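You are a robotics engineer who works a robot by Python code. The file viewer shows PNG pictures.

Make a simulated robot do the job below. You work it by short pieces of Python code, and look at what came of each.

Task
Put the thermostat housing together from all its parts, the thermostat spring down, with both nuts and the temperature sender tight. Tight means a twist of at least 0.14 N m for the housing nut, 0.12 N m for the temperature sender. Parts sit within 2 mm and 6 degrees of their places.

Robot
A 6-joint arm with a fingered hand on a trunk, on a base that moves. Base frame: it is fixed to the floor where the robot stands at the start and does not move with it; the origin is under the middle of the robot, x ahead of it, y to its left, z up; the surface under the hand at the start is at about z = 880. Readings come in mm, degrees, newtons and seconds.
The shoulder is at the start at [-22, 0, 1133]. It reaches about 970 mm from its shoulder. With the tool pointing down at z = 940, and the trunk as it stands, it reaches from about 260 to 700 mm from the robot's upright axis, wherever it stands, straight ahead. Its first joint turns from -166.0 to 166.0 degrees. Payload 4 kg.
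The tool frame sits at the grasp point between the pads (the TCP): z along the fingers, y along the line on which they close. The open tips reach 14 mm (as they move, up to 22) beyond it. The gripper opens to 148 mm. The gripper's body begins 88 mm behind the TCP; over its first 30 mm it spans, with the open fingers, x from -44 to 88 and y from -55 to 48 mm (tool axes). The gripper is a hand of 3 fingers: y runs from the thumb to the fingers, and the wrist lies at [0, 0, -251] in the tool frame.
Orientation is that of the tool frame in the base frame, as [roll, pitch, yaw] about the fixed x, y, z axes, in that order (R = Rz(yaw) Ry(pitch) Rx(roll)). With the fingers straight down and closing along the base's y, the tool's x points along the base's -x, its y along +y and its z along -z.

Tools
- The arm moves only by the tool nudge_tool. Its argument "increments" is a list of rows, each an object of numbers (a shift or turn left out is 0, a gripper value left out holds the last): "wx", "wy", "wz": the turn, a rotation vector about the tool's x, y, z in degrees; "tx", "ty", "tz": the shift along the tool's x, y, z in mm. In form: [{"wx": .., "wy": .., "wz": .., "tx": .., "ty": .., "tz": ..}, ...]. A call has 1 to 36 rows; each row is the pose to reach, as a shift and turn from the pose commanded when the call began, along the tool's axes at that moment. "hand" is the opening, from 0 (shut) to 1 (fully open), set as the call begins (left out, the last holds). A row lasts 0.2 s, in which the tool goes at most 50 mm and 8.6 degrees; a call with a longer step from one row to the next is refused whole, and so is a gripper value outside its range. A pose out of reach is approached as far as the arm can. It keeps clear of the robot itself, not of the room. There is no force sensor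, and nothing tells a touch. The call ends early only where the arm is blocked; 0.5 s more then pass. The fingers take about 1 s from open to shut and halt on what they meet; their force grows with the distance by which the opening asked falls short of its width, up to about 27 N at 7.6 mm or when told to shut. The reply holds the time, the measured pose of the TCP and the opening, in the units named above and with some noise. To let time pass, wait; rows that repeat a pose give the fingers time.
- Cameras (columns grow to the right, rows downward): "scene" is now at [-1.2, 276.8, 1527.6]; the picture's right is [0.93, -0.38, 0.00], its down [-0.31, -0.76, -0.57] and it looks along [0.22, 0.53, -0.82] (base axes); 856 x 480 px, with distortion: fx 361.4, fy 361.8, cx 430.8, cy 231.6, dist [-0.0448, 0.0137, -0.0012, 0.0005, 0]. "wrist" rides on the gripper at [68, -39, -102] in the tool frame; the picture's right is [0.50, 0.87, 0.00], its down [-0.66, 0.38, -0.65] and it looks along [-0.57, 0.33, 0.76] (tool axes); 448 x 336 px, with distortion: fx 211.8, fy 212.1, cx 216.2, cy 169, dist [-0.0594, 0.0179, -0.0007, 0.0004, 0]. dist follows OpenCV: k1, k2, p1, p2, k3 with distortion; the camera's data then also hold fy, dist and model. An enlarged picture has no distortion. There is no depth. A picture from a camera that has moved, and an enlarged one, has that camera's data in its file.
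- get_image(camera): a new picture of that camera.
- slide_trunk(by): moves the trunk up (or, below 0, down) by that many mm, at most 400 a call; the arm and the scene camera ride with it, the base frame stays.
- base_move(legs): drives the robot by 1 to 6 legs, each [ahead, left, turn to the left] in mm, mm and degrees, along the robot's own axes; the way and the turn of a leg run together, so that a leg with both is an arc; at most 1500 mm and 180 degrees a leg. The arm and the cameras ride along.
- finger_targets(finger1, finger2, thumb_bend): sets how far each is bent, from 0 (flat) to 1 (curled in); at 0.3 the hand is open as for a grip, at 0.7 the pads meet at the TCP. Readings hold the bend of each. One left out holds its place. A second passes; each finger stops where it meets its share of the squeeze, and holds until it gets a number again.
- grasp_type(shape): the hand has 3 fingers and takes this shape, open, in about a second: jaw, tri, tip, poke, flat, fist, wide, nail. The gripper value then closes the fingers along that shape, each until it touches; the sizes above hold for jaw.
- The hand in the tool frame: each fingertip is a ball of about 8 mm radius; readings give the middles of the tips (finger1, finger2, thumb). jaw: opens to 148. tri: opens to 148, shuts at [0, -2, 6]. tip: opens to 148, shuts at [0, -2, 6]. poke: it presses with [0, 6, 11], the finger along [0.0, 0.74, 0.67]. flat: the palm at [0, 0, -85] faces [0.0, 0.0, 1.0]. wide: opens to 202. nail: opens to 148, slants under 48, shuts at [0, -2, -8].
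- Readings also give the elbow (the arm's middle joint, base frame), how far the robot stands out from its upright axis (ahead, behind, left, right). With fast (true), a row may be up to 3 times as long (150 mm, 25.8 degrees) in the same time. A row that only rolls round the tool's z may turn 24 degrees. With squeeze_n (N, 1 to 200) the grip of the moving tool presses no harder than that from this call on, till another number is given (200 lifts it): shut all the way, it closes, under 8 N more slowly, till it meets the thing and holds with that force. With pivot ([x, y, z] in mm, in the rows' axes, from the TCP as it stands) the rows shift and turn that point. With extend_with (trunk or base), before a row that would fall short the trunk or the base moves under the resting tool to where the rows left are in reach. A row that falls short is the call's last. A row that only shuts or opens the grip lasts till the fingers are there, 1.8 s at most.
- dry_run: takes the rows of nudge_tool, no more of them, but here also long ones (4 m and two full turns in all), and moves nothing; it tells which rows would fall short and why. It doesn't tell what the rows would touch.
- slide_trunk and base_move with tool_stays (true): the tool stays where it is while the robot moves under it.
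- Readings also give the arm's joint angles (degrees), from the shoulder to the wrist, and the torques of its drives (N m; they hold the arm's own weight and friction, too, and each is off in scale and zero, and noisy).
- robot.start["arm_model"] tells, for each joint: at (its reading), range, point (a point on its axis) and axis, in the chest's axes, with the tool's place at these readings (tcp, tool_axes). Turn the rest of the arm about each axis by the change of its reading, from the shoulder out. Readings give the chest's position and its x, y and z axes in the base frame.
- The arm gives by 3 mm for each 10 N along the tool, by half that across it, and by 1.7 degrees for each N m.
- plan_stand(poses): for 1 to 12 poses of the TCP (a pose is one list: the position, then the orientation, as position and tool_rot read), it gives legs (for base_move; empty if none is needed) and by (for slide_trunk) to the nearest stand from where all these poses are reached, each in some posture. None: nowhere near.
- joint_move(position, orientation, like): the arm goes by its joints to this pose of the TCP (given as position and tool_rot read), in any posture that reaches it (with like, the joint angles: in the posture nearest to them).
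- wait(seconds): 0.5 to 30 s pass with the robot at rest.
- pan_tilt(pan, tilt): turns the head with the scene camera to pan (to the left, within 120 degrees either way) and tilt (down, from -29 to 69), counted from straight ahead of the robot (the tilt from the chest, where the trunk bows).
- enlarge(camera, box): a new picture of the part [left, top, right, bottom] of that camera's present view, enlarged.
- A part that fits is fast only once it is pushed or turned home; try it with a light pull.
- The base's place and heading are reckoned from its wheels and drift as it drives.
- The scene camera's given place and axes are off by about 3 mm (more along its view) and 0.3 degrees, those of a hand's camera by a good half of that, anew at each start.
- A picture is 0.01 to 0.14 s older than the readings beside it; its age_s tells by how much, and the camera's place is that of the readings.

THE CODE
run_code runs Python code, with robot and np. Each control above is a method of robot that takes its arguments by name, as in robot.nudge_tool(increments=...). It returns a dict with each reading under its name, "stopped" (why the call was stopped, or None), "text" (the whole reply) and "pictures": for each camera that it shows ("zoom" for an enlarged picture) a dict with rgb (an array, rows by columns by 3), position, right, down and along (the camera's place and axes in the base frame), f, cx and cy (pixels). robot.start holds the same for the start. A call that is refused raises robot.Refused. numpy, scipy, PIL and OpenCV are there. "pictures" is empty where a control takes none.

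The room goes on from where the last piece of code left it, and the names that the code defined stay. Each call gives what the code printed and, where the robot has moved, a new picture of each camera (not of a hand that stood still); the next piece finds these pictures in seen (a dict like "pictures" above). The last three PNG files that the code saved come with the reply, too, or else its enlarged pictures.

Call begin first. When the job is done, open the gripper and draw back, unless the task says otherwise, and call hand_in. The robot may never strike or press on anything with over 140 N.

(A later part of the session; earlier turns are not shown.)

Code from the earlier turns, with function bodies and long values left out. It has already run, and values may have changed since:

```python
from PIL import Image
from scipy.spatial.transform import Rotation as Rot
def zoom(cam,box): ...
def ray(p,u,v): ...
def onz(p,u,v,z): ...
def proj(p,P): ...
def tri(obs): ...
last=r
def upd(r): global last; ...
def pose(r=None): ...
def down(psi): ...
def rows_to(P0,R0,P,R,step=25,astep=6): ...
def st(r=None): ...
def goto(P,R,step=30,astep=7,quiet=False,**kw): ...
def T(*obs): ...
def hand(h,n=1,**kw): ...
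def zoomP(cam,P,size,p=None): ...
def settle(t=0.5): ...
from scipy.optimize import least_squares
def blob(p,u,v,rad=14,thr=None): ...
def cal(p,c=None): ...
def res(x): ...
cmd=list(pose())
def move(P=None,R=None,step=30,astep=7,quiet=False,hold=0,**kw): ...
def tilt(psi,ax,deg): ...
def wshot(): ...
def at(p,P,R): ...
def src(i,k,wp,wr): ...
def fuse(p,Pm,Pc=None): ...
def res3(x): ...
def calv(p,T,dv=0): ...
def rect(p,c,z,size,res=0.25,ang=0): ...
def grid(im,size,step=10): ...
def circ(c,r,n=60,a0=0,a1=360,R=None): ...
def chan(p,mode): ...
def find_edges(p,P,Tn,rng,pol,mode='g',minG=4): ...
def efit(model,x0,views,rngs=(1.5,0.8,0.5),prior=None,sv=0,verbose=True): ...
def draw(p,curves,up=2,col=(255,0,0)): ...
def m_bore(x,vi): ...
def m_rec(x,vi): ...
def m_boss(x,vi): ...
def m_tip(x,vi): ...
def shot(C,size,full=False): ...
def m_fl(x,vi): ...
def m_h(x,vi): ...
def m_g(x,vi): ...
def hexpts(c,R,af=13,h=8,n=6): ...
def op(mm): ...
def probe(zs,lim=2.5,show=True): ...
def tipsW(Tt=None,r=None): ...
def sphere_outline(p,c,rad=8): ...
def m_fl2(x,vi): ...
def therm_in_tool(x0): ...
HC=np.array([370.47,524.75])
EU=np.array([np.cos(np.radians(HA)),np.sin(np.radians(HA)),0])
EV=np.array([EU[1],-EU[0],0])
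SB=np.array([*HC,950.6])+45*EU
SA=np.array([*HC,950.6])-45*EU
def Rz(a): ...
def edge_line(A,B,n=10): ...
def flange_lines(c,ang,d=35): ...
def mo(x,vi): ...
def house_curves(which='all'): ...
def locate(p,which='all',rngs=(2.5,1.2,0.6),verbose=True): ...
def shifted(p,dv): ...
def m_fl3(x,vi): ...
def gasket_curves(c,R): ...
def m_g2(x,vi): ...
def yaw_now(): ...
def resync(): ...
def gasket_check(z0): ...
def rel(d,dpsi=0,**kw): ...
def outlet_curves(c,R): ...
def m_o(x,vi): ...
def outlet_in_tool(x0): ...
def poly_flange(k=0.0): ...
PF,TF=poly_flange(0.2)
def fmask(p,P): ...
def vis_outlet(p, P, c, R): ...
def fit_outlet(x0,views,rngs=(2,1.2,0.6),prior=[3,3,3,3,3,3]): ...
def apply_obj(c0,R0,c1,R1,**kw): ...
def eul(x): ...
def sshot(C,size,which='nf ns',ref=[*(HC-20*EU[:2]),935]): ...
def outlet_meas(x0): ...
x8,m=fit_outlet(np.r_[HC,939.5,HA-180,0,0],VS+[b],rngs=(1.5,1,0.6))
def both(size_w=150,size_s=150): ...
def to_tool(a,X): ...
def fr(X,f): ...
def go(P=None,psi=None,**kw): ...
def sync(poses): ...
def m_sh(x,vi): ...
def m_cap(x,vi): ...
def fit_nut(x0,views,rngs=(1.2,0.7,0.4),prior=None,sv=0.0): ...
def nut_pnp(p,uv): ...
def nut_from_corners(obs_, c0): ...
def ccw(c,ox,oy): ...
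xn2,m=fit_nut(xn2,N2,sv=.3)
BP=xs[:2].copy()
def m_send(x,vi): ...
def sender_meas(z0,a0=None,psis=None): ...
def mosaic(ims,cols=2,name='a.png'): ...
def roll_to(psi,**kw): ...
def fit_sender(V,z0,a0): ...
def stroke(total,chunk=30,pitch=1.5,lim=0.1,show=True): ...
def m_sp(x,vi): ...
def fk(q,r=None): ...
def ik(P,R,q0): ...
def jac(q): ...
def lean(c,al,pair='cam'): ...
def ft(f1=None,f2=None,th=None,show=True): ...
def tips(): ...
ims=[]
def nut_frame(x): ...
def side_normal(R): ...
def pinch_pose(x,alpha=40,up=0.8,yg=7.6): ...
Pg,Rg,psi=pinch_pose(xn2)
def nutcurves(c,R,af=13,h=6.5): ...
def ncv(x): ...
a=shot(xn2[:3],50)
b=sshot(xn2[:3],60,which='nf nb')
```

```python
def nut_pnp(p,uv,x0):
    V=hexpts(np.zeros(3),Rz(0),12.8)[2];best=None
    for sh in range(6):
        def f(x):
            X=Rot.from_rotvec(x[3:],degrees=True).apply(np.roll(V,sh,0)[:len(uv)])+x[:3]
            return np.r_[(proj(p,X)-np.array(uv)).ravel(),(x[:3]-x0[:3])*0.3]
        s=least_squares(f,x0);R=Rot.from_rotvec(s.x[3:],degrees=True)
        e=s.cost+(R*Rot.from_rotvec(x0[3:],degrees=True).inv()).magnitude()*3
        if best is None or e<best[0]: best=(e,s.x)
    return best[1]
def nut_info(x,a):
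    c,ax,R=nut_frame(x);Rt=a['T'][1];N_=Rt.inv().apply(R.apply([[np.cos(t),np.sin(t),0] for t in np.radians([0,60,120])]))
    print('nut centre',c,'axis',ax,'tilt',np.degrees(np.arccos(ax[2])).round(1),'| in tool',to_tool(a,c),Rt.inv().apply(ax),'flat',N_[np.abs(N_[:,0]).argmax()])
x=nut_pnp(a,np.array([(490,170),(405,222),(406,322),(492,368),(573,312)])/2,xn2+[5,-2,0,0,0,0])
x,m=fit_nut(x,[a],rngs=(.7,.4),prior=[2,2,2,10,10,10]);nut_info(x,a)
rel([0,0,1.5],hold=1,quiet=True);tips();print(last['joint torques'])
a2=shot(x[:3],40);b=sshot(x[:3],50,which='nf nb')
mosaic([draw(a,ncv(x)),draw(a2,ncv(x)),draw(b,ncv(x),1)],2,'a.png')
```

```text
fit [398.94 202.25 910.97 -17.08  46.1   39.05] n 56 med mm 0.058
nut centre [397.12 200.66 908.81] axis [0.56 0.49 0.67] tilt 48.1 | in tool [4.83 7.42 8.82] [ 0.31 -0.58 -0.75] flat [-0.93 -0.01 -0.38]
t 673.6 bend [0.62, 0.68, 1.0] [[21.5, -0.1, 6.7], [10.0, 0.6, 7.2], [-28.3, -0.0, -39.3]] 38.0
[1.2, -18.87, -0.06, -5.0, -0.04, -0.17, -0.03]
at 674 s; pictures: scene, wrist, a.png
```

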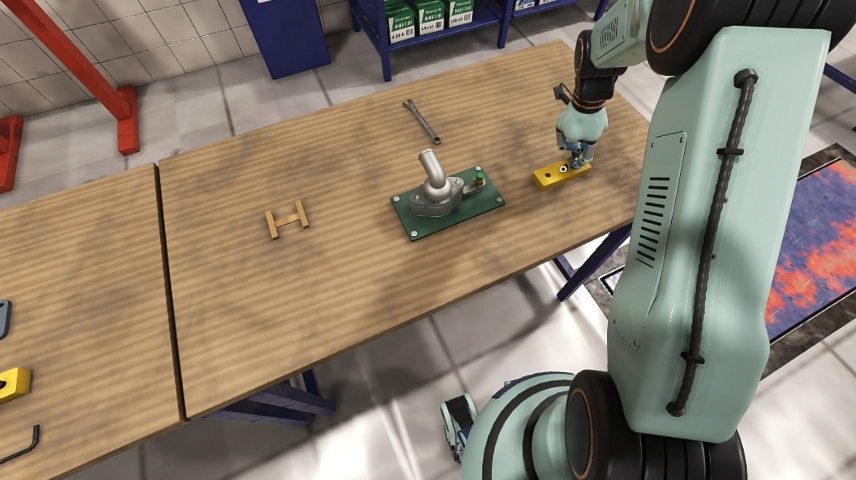

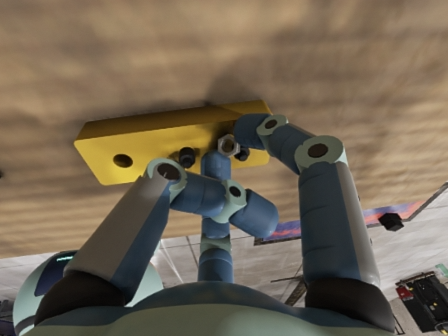

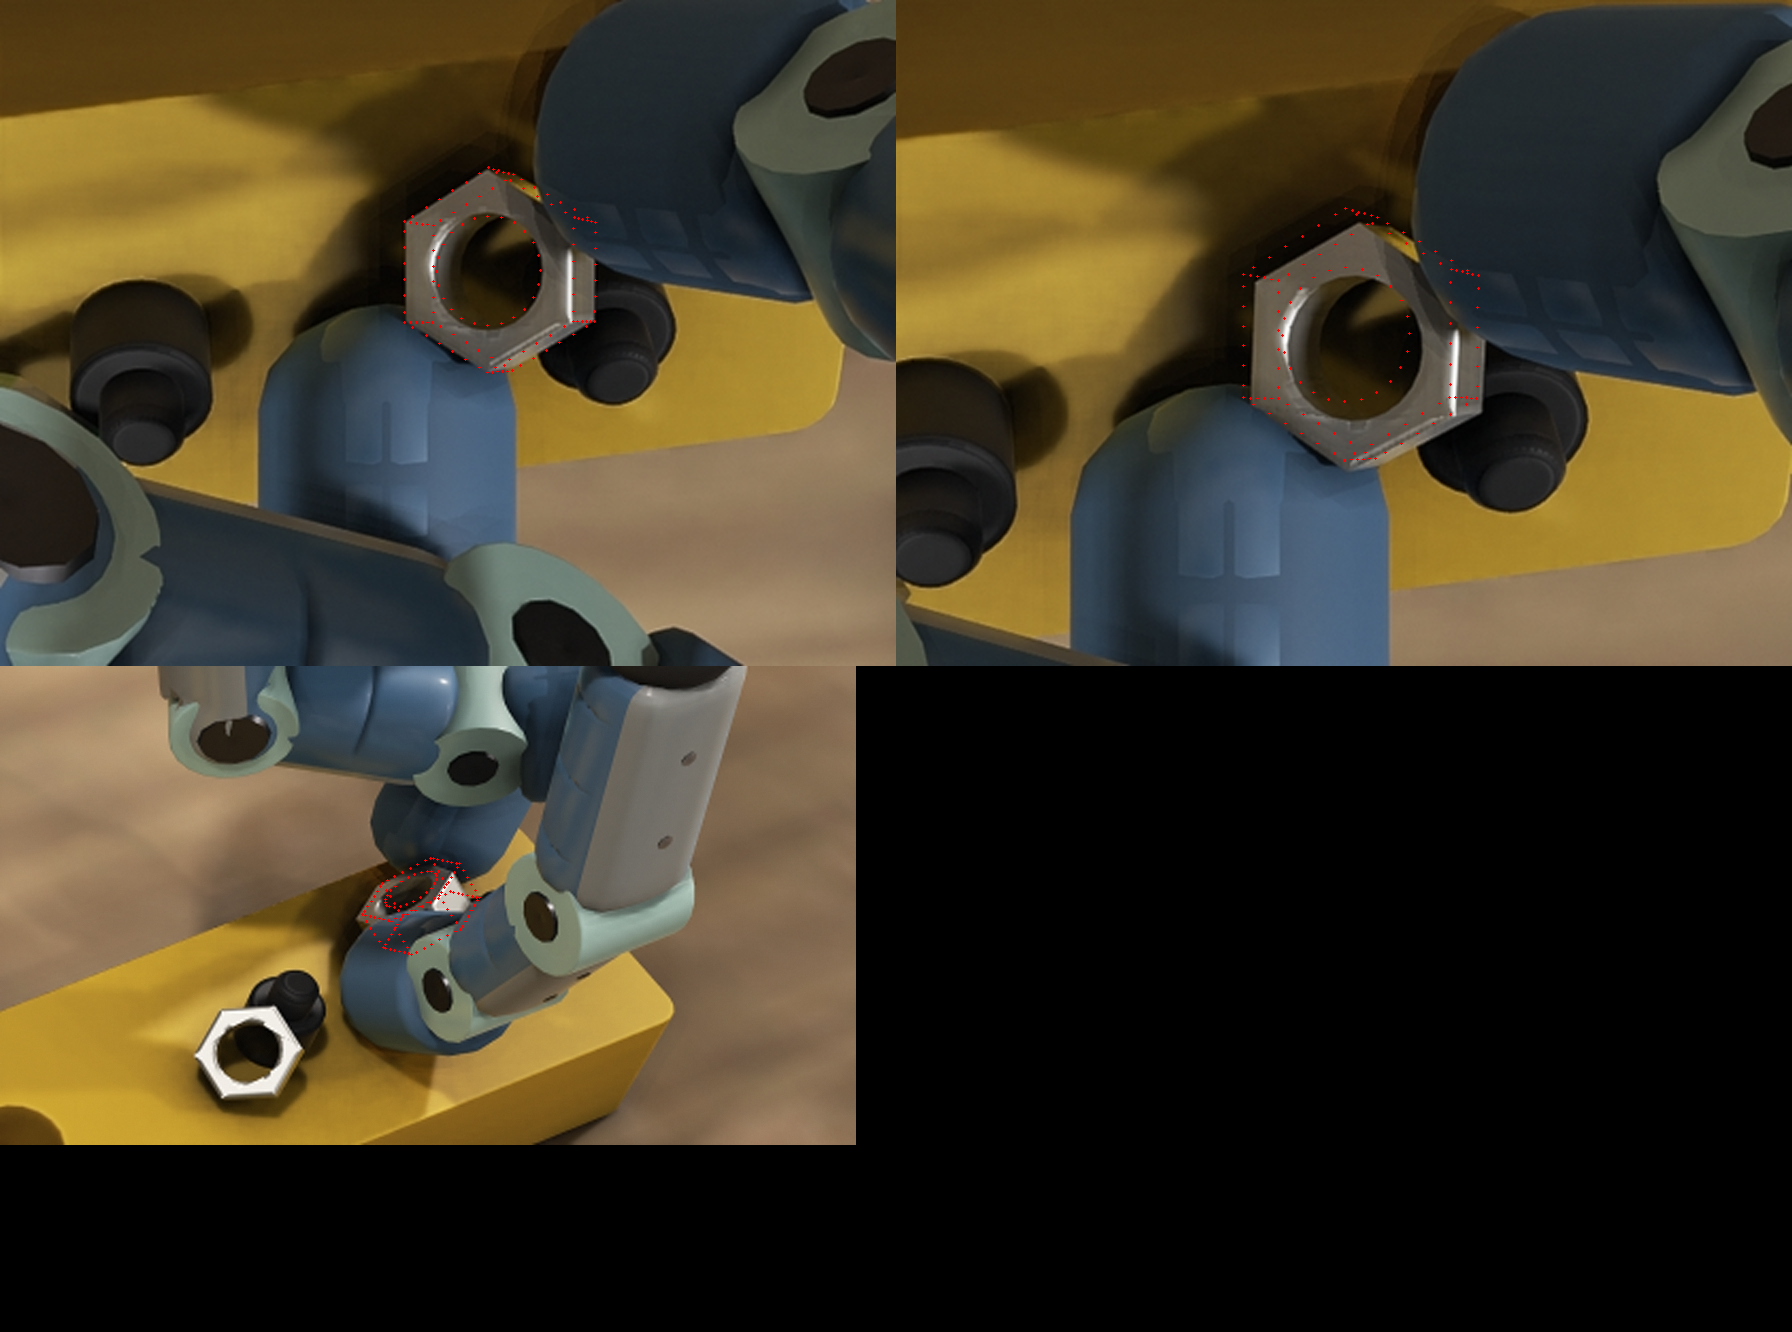

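```python
ft(0.68,None,None);settle();tips()
a=shot(x[:3],40);x,m=fit_nut(x,[a],rngs=(1.5,.8,.4),prior=[2,2,2,10,10,10]);nut_info(x,a)
rel([0,0,4],step=1,hold=2,quiet=True);tips()
a2=shot(x[:3]+[0,0,4],40);x2,m=fit_nut(x+[0,0,4,0,0,0],[a2],rngs=(1.5,.8,.4),prior=[2,2,2,10,10,10]);nut_info(x2,a2)
b=sshot(x[:3],50,which='nf nb')
mosaic([draw(a,ncv(x)),draw(a2,ncv(x2)),draw(b,ncv(x2),1)],2,'a.png')
```

```text
t 674.9 bend [0.62, 0.69, 1.0] [[20.6, -0.3, 8.5], [8.9, 0.8, 7.2], [-28.3, -0.0, -39.3]] 38.1
t 675.4 bend [0.62, 0.69, 1.0] [[20.6, -0.3, 8.5], [8.9, 0.8, 7.2], [-28.2, 0.8, -37.8]] 37.1
fit [399.3  202.33 911.84 -16.17  47.29  33.37] n 48 med mm 0.085
nut centre [397.33 200.86 909.72] axis [0.61 0.45 0.65] tilt 49.2 | in tool [5.01 6.38 9.52] [ 0.37 -0.57 -0.74] flat [-0.92 -0.11 -0.38]
t 676.8 bend [0.63, 0.68, 1.0] [[20.1, -0.4, 6.9], [9.5, 1.0, 8.0], [-28.2, 0.8, -37.8]] 36.8
fit [400.8  203.07 915.3  -24.53  44.79  32.8 ] n 52 med mm 0.061
nut centre [399.07 201.26 913.22] axis [0.53 0.56 0.64] tilt 50.3 | in tool [5.48 5.87 8.55] [ 0.26 -0.63 -0.73] flat [-0.96 -0.09 -0.26]
at 677 s; pictures: scene, wrist, a.png
```

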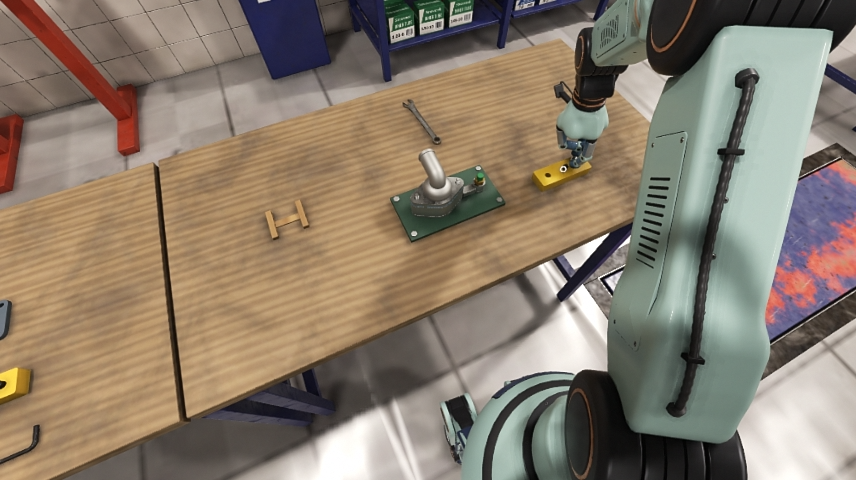

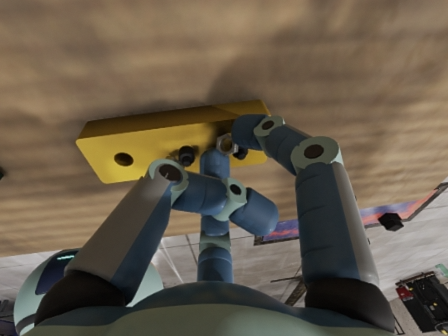

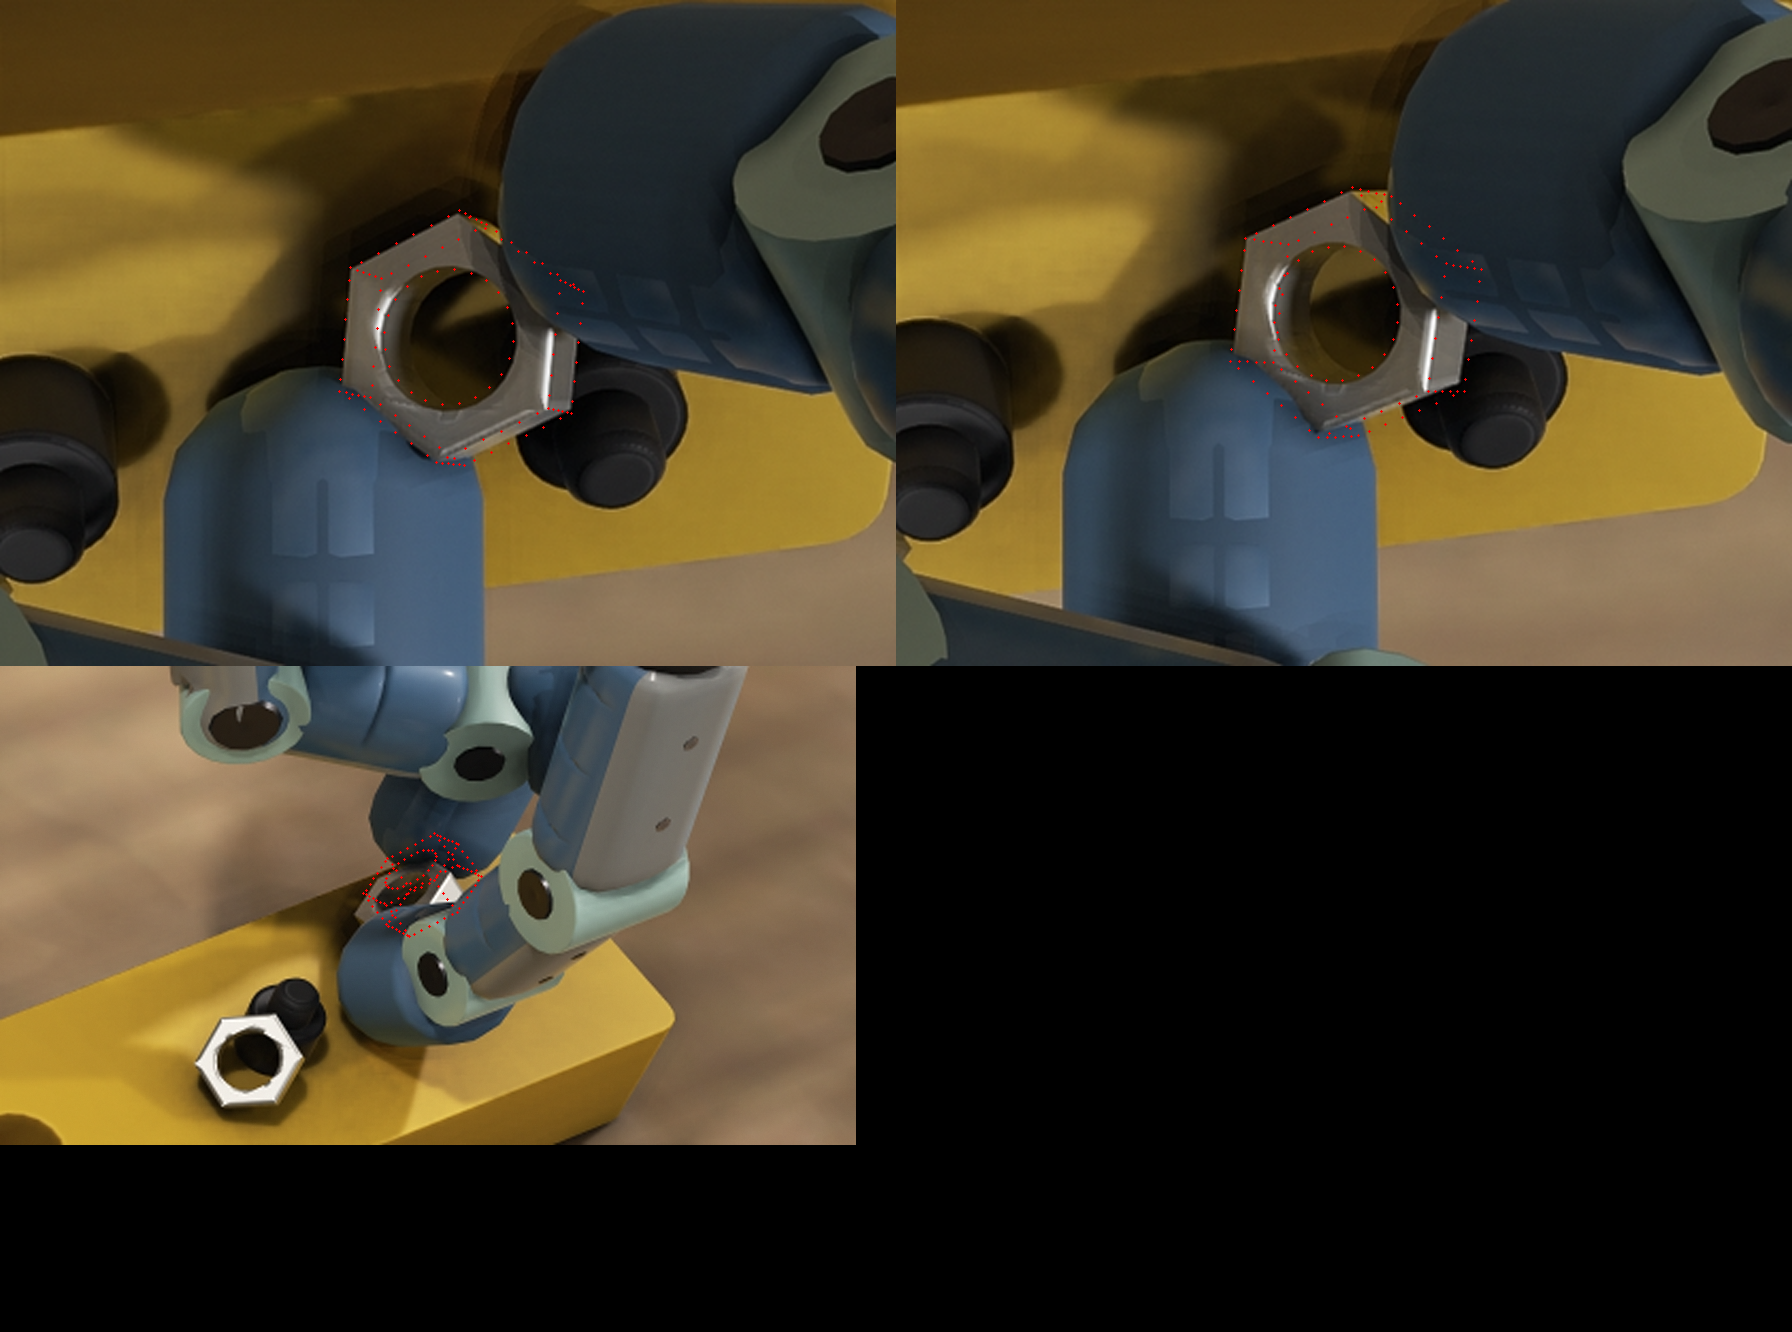

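```python
Cn=x[:3].copy()
b0=sshot(Cn,45,which='nf nb');a0=shot(cmd[0]+cmd[1].apply([5,6,8]),40)
rel([0,0,3],step=1,hold=2,quiet=True);tips()
b1=sshot(Cn,45,which='nf nb');a1=shot(cmd[0]+cmd[1].apply([5,6,8]),40)
print(a0['T'][0],a1['T'][0],cmd[0])
mosaic([draw(a0,[]),draw(a1,[]),b0['rgb'],b1['rgb']],2,'a.png')
```

```text
t 678.0 bend [0.63, 0.68, 0.99] [[20.1, -0.4, 6.9], [9.5, 1.0, 8.0], [-28.2, 0.8, -37.8]] 37.5
[396.91 209.81 920.95] [395.94 210.29 923.99] [396.08 210.59 923.87]
at 678 s; pictures: scene, wrist, a.png
```

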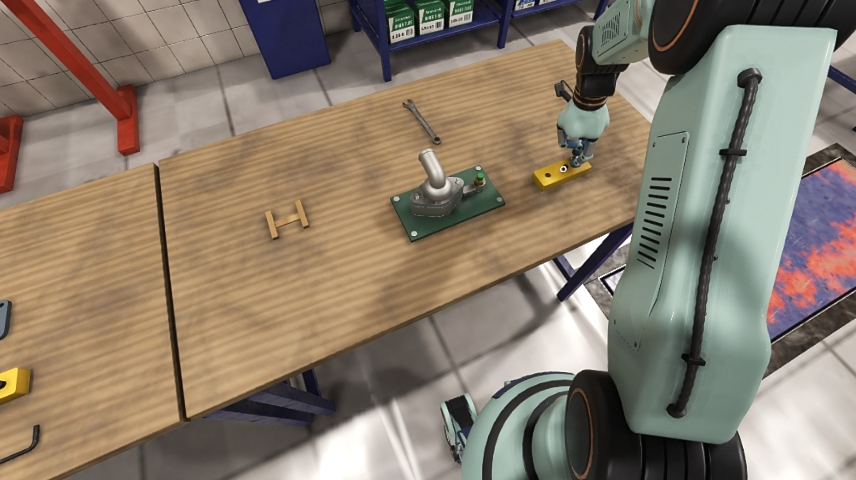

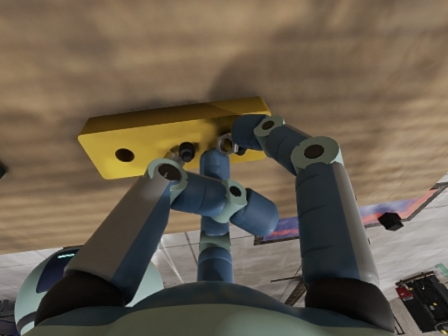

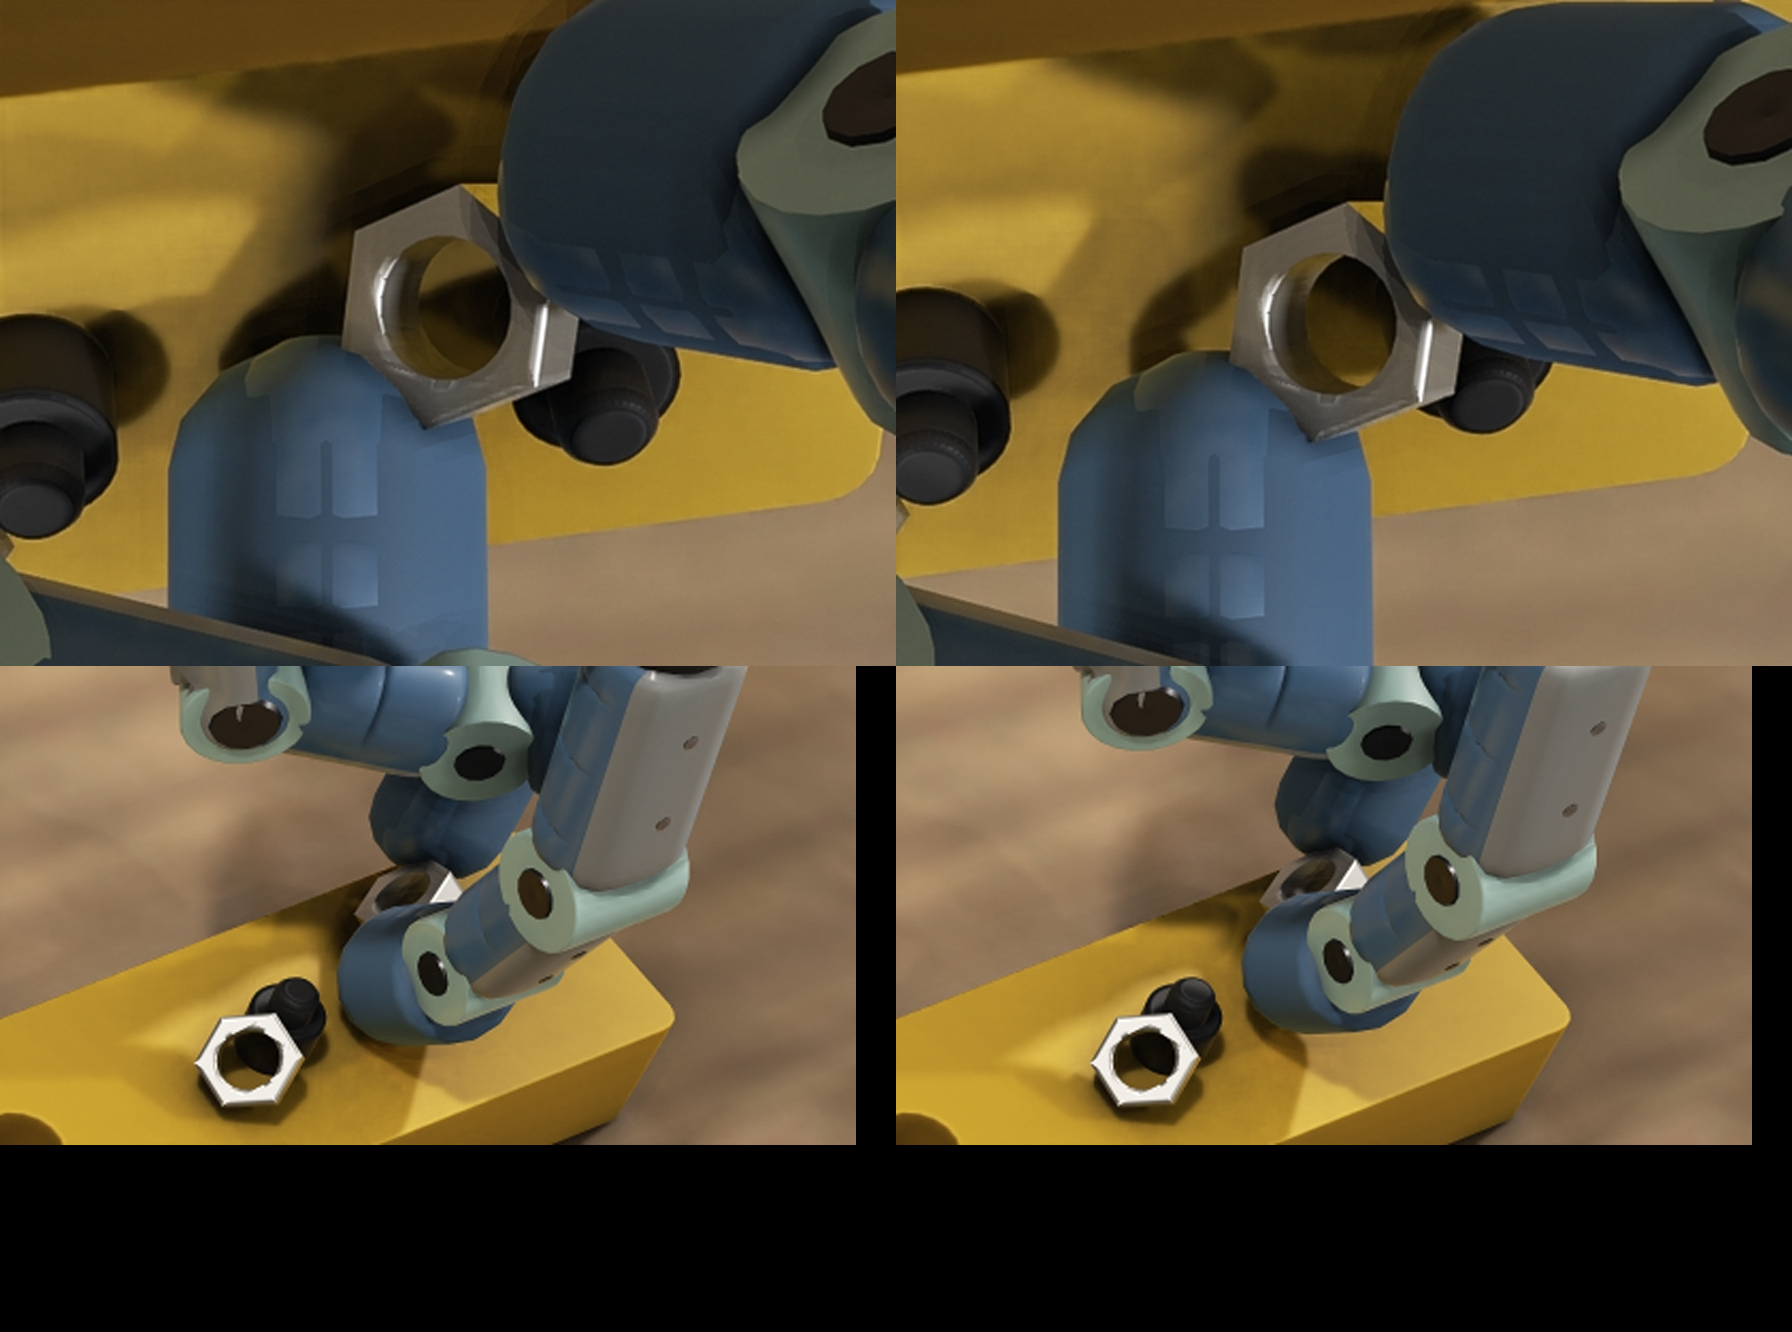

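```python
NH=6.5;NAF=12.9;NR=4.15
def nut_local(o,stud=False):
    """visible edge samples in the nut frame (origin top centre) seen from o"""
    a=np.radians(np.arange(7)*60+30);r=NAF/np.sqrt(3);V=np.c_[r*np.cos(a),r*np.sin(a),0*a];Z=np.array([0,0,NH])
    P=[];Tn=[]
    def seg(A,B,n):
        t=np.linspace(.15,.85,n)[:,None];P.append(A+(B-A)*t);Tn.append(np.tile((B-A)/np.linalg.norm(B-A),(n,1)))
    vis=[]
    for i in range(6):
        n=(V[i]+V[i+1])/2;vis.append((o-n)@n/np.linalg.norm(n)/np.linalg.norm(o)>0.08)
    for i in range(6):
        if o[2]>0 or vis[i]: seg(V[i],V[i+1],7)
        if vis[i]: seg(V[i]-Z,V[i+1]-Z,7)
        if (vis[i] or vis[i-1]) and np.hypot(*o[:2])/np.linalg.norm(o)>0.25: seg(V[i],V[i]-Z,5)
    if not stud:
        c,t=circ([0,0,0],NR,24);P.append(c);Tn.append(t)
        cb=c-Z;X=cb+(o-cb)*(NH/(o[2]+NH));k=np.hypot(X[:,0],X[:,1])<NR-0.4
        if k.sum(): P.append(cb[k]);Tn.append(t[k])
    return np.concatenate(P),np.concatenate(Tn)
def fit_nut2(x0,views,rngs=(1.2,0.7,0.4),prior=[2,2,2,8,8,8],stud=False,verbose=True):
    x=np.array(x0,float)
    for it,rg in enumerate((rngs[:1],rngs[1:])):
        R0=Rot.from_rotvec(x[3:],degrees=True);loc=[]
        for p in views:
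            P,Tn=nut_local(R0.inv().apply(p['position']-x[:3]),stud);k=fmask(p,R0.apply(P)+x[:3]);loc.append((P[k],Tn[k]))
        def m(y,vi,R0=R0,loc=loc):
            R=Rot.from_rotvec(y[3:],degrees=True)*R0
            return [(R.apply(loc[vi][0])+y[:3],R.apply(loc[vi][1]),0,'g')] if len(loc[vi][0]) else []
        y,_=efit(m,np.r_[x[:3],0,0,0],views,rngs=rg,prior=prior,verbose=verbose and it==1)
        x=np.r_[y[:3],(Rot.from_rotvec(y[3:],degrees=True)*R0).as_rotvec(degrees=True)]
    return x,[m(y,i) for i in range(len(views))]
settle(3);tips()
a2=shot(cmd[0]+cmd[1].apply([5,6,8]),40)
x3=nut_pnp(a1,np.array([(1348-896,201),(1243-896,248),(1231-896,362),(1311-896,441),(1419-896,401)])/2,x2+[0,0,3,0,0,0])
x3,cv=fit_nut2(x3,[a2]);nut_info(x3,a2)
def hold_pose(x,a): 
    Rt=a['T'][1];return to_tool(a,x[:3]),Rt.inv()*Rot.from_rotvec(x[3:],degrees=True)
def from_hold(H,Tt): return np.r_[Tt[0]+Tt[1].apply(H[0]),(Tt[1]*H[1]).as_rotvec(degrees=True)]
HN=hold_pose(x3,a2)
mosaic([draw(a2,cv[0]),draw(b1,ncv(x3),1)],2,'a.png')
```

```text
t 681.0 bend [0.63, 0.68, 1.0] [[20.1, -0.4, 6.9], [9.5, 1.0, 8.0], [-28.2, 0.8, -37.8]] 36.9
fit [398.48 203.06 916.59  -0.08  -0.07   0.03] n 68 med mm 0.052
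nut centre [396.92 201.36 914.3 ] axis [0.48 0.52 0.7 ] tilt 45.3 | in tool [ 4.58  6.42 10.52] [ 0.23 -0.58 -0.79] flat [-0.97 -0.1  -0.21]
at 681 s; pictures: scene, wrist, a.png
```

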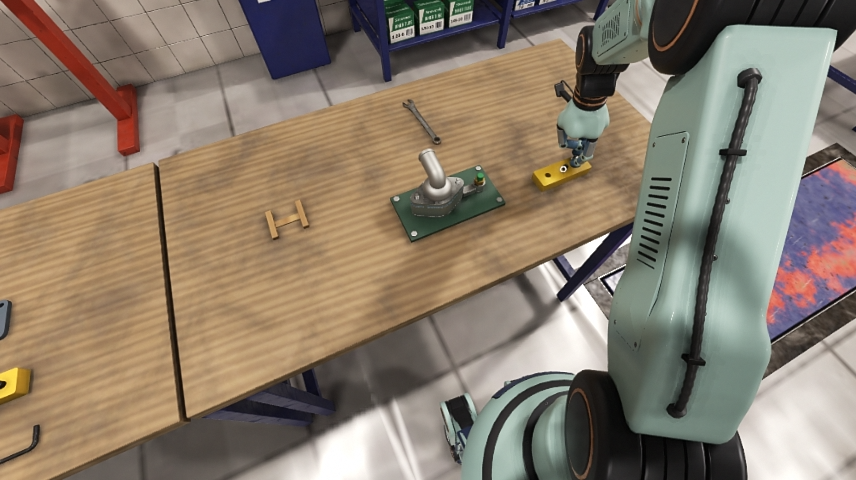

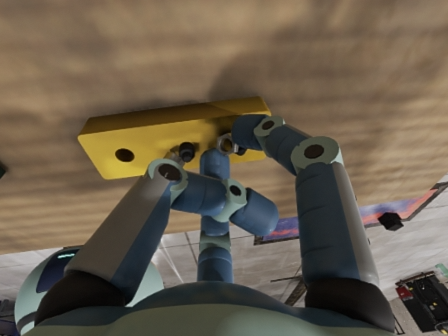

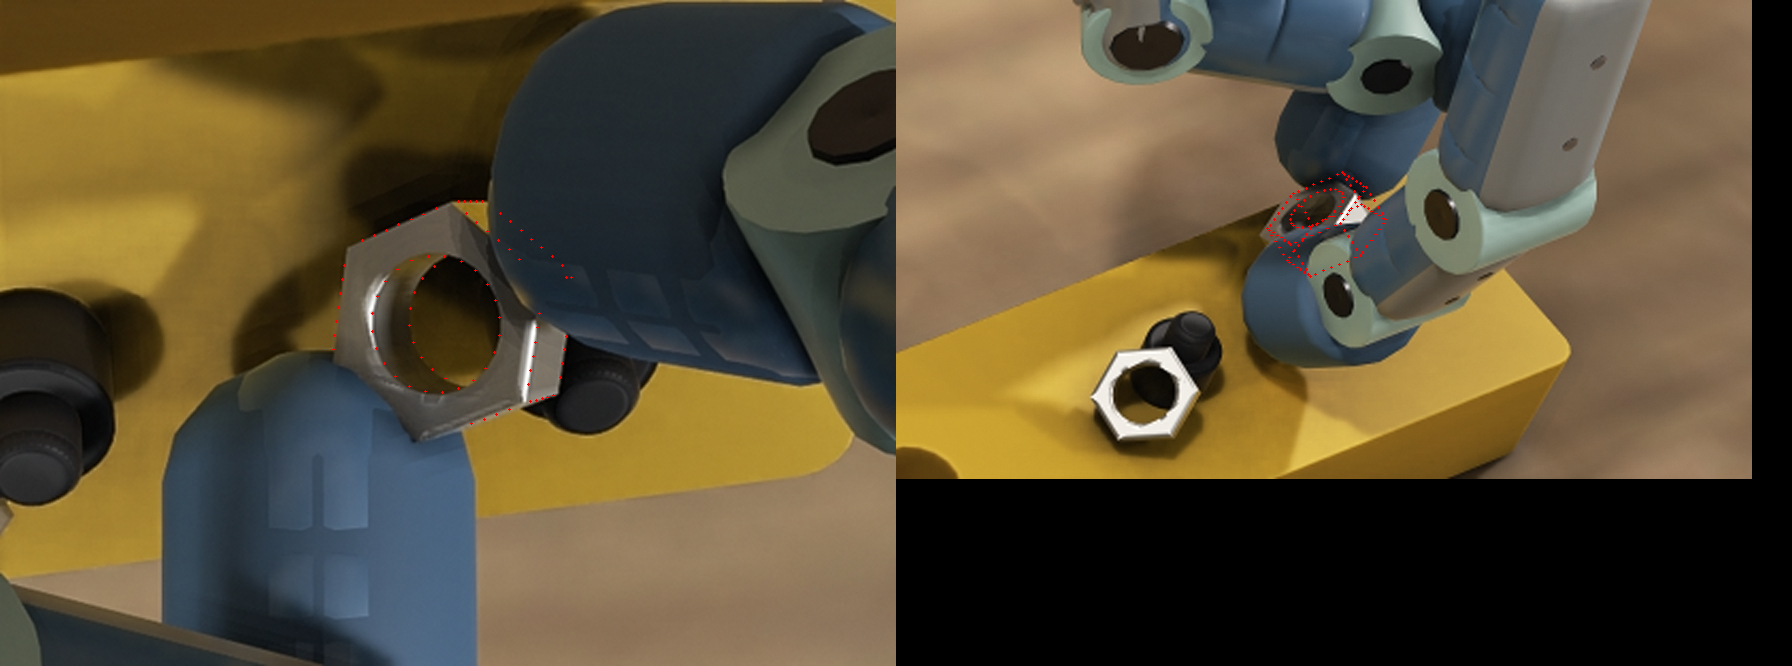

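```python
def finger_pts(i,r=None,curled=False):
    e=Rz({0:30,1:150,2:270}[i]).apply([1,0,0]);Z=np.array([0,0,1.])
    if curled: J=[(-29,-38),(-8,-29),(27,-38),(32,-95)]
    else: J=[(r,6),(r+17.5-(r-14)*0.15,-9.3),(46+(r-14.5)*0.66,-40.5),(32,-95)]
    J=[e*a+Z*b for a,b in J];P=[];Rd=[]
    for (A,B),rad in zip(zip(J[:-1],J[1:]),(8.5,9.5,11)):
        for t in np.linspace(0,1,8): P.append(A+(B-A)*t);Rd.append(rad)
    return np.array(P),np.array(Rd)
def sdf_outlet(X):
    Q=X-np.array([*HC,939.3]);u=Q@EU;v=Q@EV;z=Q[:,2];rr=np.hypot(u,v)
    dx=rr-(28.7-12);dz=z-13;dome=np.hypot(np.maximum(dx,0),np.maximum(dz,0))-12
    neck=np.hypot(rr,np.maximum(z-50,0))-16.5
    tube=np.hypot(np.maximum(np.hypot(u,z-50)-17.5,0),np.maximum(np.maximum(v-56,-v),0))
    send=np.hypot(np.maximum(np.hypot(X[:,0]-BP[0],X[:,1]-BP[1])-8,0),np.maximum(X[:,2]-936,0))
    return np.minimum(np.minimum(dome,neck),np.minimum(tube,send))
def clearance(P,R,r1=15,r2=15):
    out=[]
    for Pt,Rd in (finger_pts(0,r1),finger_pts(1,r2),finger_pts(2,curled=True),(np.array([[68,-39,-102],[0,0,-115]]),np.array([22,50]))):
        X=P+R.apply(Pt);out.append((sdf_outlet(X)-Rd).min())
    return np.round(out,1)
def level_pose(H,c,top,tipsT=None):
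    t=np.array(tipsT if tipsT is not None else last['fingertips']);p=t[0]-t[1];ax=H[1].apply([0,0,1.]);p-=ax*(p@ax);p/=np.linalg.norm(p)
    R,_=Rot.align_vectors([[0,0,1],Rz(c+90).apply([1,0,0])],[ax,p]);return np.array(top,float)-R.apply(H[0]),R
for c in (80.3,100.3,120.3):
    Pp,Rp=level_pose(HN,c,[*SB[:2],950]);print(c,Pp,Rp.as_euler('xyz',degrees=True),clearance(Pp,Rp,20,9.5),Pp+Rp.apply(np.array(last['fingertips'][:2])))
rel([0,0,66],step=6,quiet=True)
go([310,400,990],80,step=12,astep=4);tips()
go([305,600,990],185,step=12,astep=4);tips()
a2=shot(cmd[0]+cmd[1].apply([5,6,8]),40);x3,cv=fit_nut2(from_hold(HN,a2['T']),[a2]);nut_info(x3,a2);HN=hold_pose(x3,a2)
Image.fromarray(draw(a2,cv[0])).save('a.png')
```

```text
80.3 [369.62 570.29 957.68] [-143.77  -13.05 -178.2 ] [16.2  9.1 17.7 56.4] [[349.82 573.41 950.65]
 [376.17 568.91 947.18]]
100.3 [368.76 572.67 957.68] [-143.77  -13.05 -158.2 ] [12.6 13.5 23.6 64.5] [[349.08 568.84 950.65]
 [375.38 573.62 947.18]]
120.3 [367.13 574.62 957.68] [-143.77  -13.05 -138.2 ] [ 8.2 17.1 28.9 65.4] [[349.94 564.28 950.65]
 [373.02 577.77 947.18]]
t 689.4 pos [311.0, 400.4, 990.1] rot [-179.7, -0.2, 80.2] err [1.  0.4 0.1] [0.25 0.26 0.2 ] open 36.9 stop None []
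t 689.4 bend [0.63, 0.68, 1.0] [[20.1, -0.4, 6.9], [9.5, 1.0, 8.0], [-28.2, 0.8, -37.8]] 36.9
t 695.3 pos [304.4, 599.7, 990.6] rot [179.9, -0.2, -174.8] err [-0.6 -0.3  0.6] [0.08 0.21 0.2 ] open 37.3 stop None []
t 695.3 bend [0.63, 0.68, 1.0] [[20.1, -0.4, 6.9], [9.5, 1.0, 8.0], [-28.2, 0.8, -37.8]] 37.3
fit [299.05 603.88 982.63   0.35   0.25   0.12] n 60 med mm 0.058
nut centre [299.54 605.78 980.05] axis [-0.15 -0.59  0.8 ] tilt 37.2 | in tool [ 4.43  6.45 10.64] [ 0.2  -0.57 -0.8 ] flat [-0.98 -0.09 -0.19]
at 695 s; pictures: scene, wrist, a.png
```

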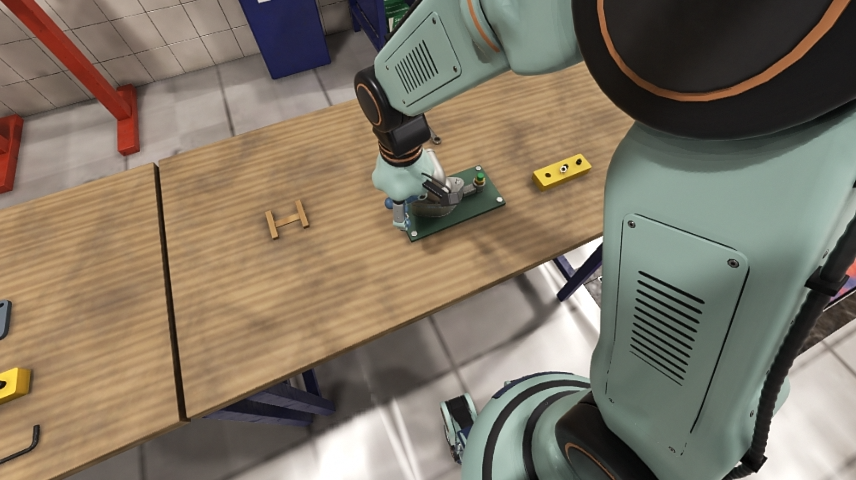

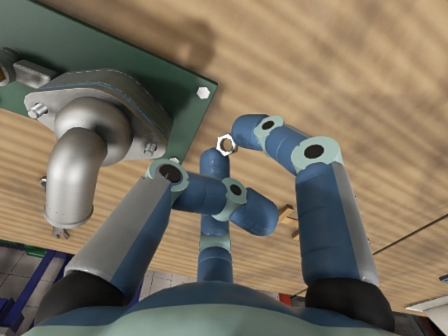

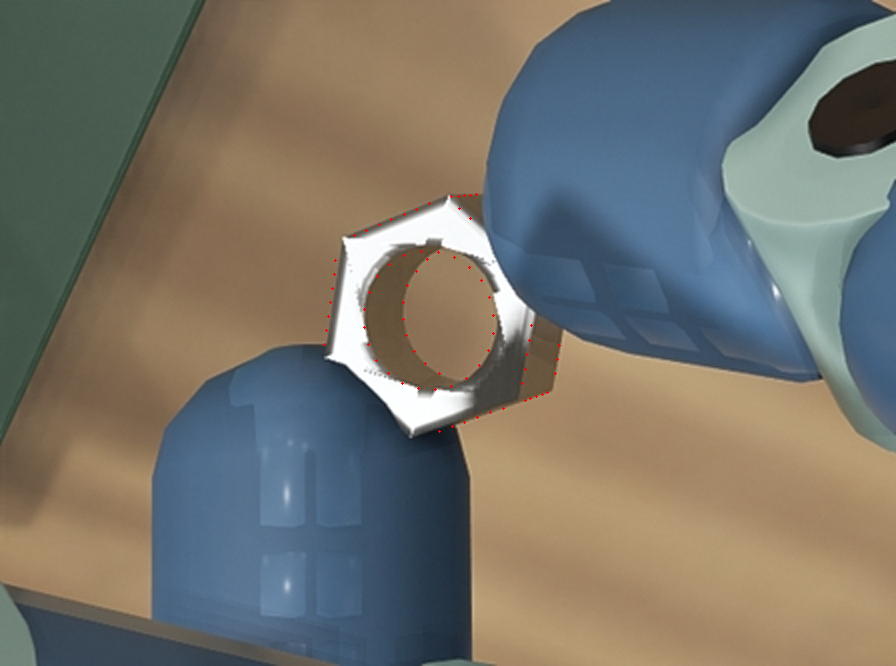

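```python
Pp,Rp=level_pose(HN,105,[*SB[:2],965])
move(Pp+[-25,30,22],Rp,step=10,astep=3);move(Pp,Rp,step=5,hold=2);settle();tips()
def plate_edges():
    return []
def m_house2(which='nb'):
    c=house_curves('nf '+which)
    R=eul(x8);P=R.apply(PF)+x8[:3];return c,(P,R.apply(TF))
def locate2(p,rngs=(2,1,0.6),studs=(True,True),verbose=True):
    cs=house_curves('nf nb ns')[:4]
    R=eul(x8);cs=cs+[(R.apply(PF)+x8[:3],R.apply(TF),-1,'g')]
    for S,u in zip((SA,SB),studs):
        if u: cs.append((*circ(S,2.95,16),-1,'g'))
    out=[]
    for P,Tn,pol,mo_ in cs:
        k=fmask(p,P)&vis_outlet(p,P,x8[:3],R)&((P-p['position'])@p['along']>20)
        if k.sum(): out.append((P[k],Tn[k],pol,mo_))
    x,_=efit(lambda x,vi:[(P-x,Tn,pol,m) for P,Tn,pol,m in out],[0,0,0],[p],rngs=rngs,prior=[1.5]*3,verbose=verbose)
    return x,out
def nut_at_stud(S,H,studs,stud_in=False,scene=True):
    a=shot([*(S[:2]*0.7+HC*0.3),935],130);dv,cs=locate2(a,studs=studs);a=shifted(a,dv)
    x0=from_hold(H,a['T']);z=calv(zoomP('wrist',x0[:3]-[0,0,4],36,a['full']),a['T'])
    b=sshot(x0[:3],45,which='nf nb ns')
    x,cv=fit_nut2(x0,[z,b] if scene else [z],stud=stud_in,prior=[1,1,1,5,5,5]);nut_info(x,a)
    c,ax,R=nut_frame(x);print('bottom centre - stud tip',x[:3]-NH*ax-S,last['joint torques'])
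    st_=[circ(S,2.95,16),circ(S-[0,0,1],4,16)]
    mosaic([draw(a,cs),draw(z,cv[0]+st_),draw(b,ncv(x)+st_,1)],2,'a.png');return x,a
x4,a=nut_at_stud(SB,HN,(True,False))
```

```text
t 698.8 pos [343.7, 603.3, 996.2] rot [-144.8, -12.0, -153.3] err [0.54 0.38 1.21] [0.18 0.28 0.1 ] open 37.3 stop None []
t 701.2 pos [369.2, 573.9, 973.7] rot [-144.8, -11.9, -153.3] err [1.04 0.98 0.71] [0.22 0.19 0.1 ] open 37.3 stop None []
t 701.7 bend [0.63, 0.68, 0.99] [[20.1, -0.4, 6.9], [9.5, 1.0, 8.0], [-28.2, 0.8, -37.8]] 37.2
fit [ 0.36 -0.3  -0.32] n 48 med mm 0.069
fit [363.04 568.64 964.07   1.95  -1.78   2.41] n 124 med mm 0.12
nut centre [363.1  568.75 960.82] axis [-0.02 -0.03  1.  ] tilt 2.2 | in tool [ 4.2   6.81 11.49] [ 0.24 -0.58 -0.78] flat [-0.97 -0.16 -0.17]
bottom centre - stud tip [ 0.74 -0.16  6.97] [-0.58, -17.43, -0.09, -4.53, -0.48, 0.5, -0.03]
at 702 s; pictures: scene, wrist, a.png
```

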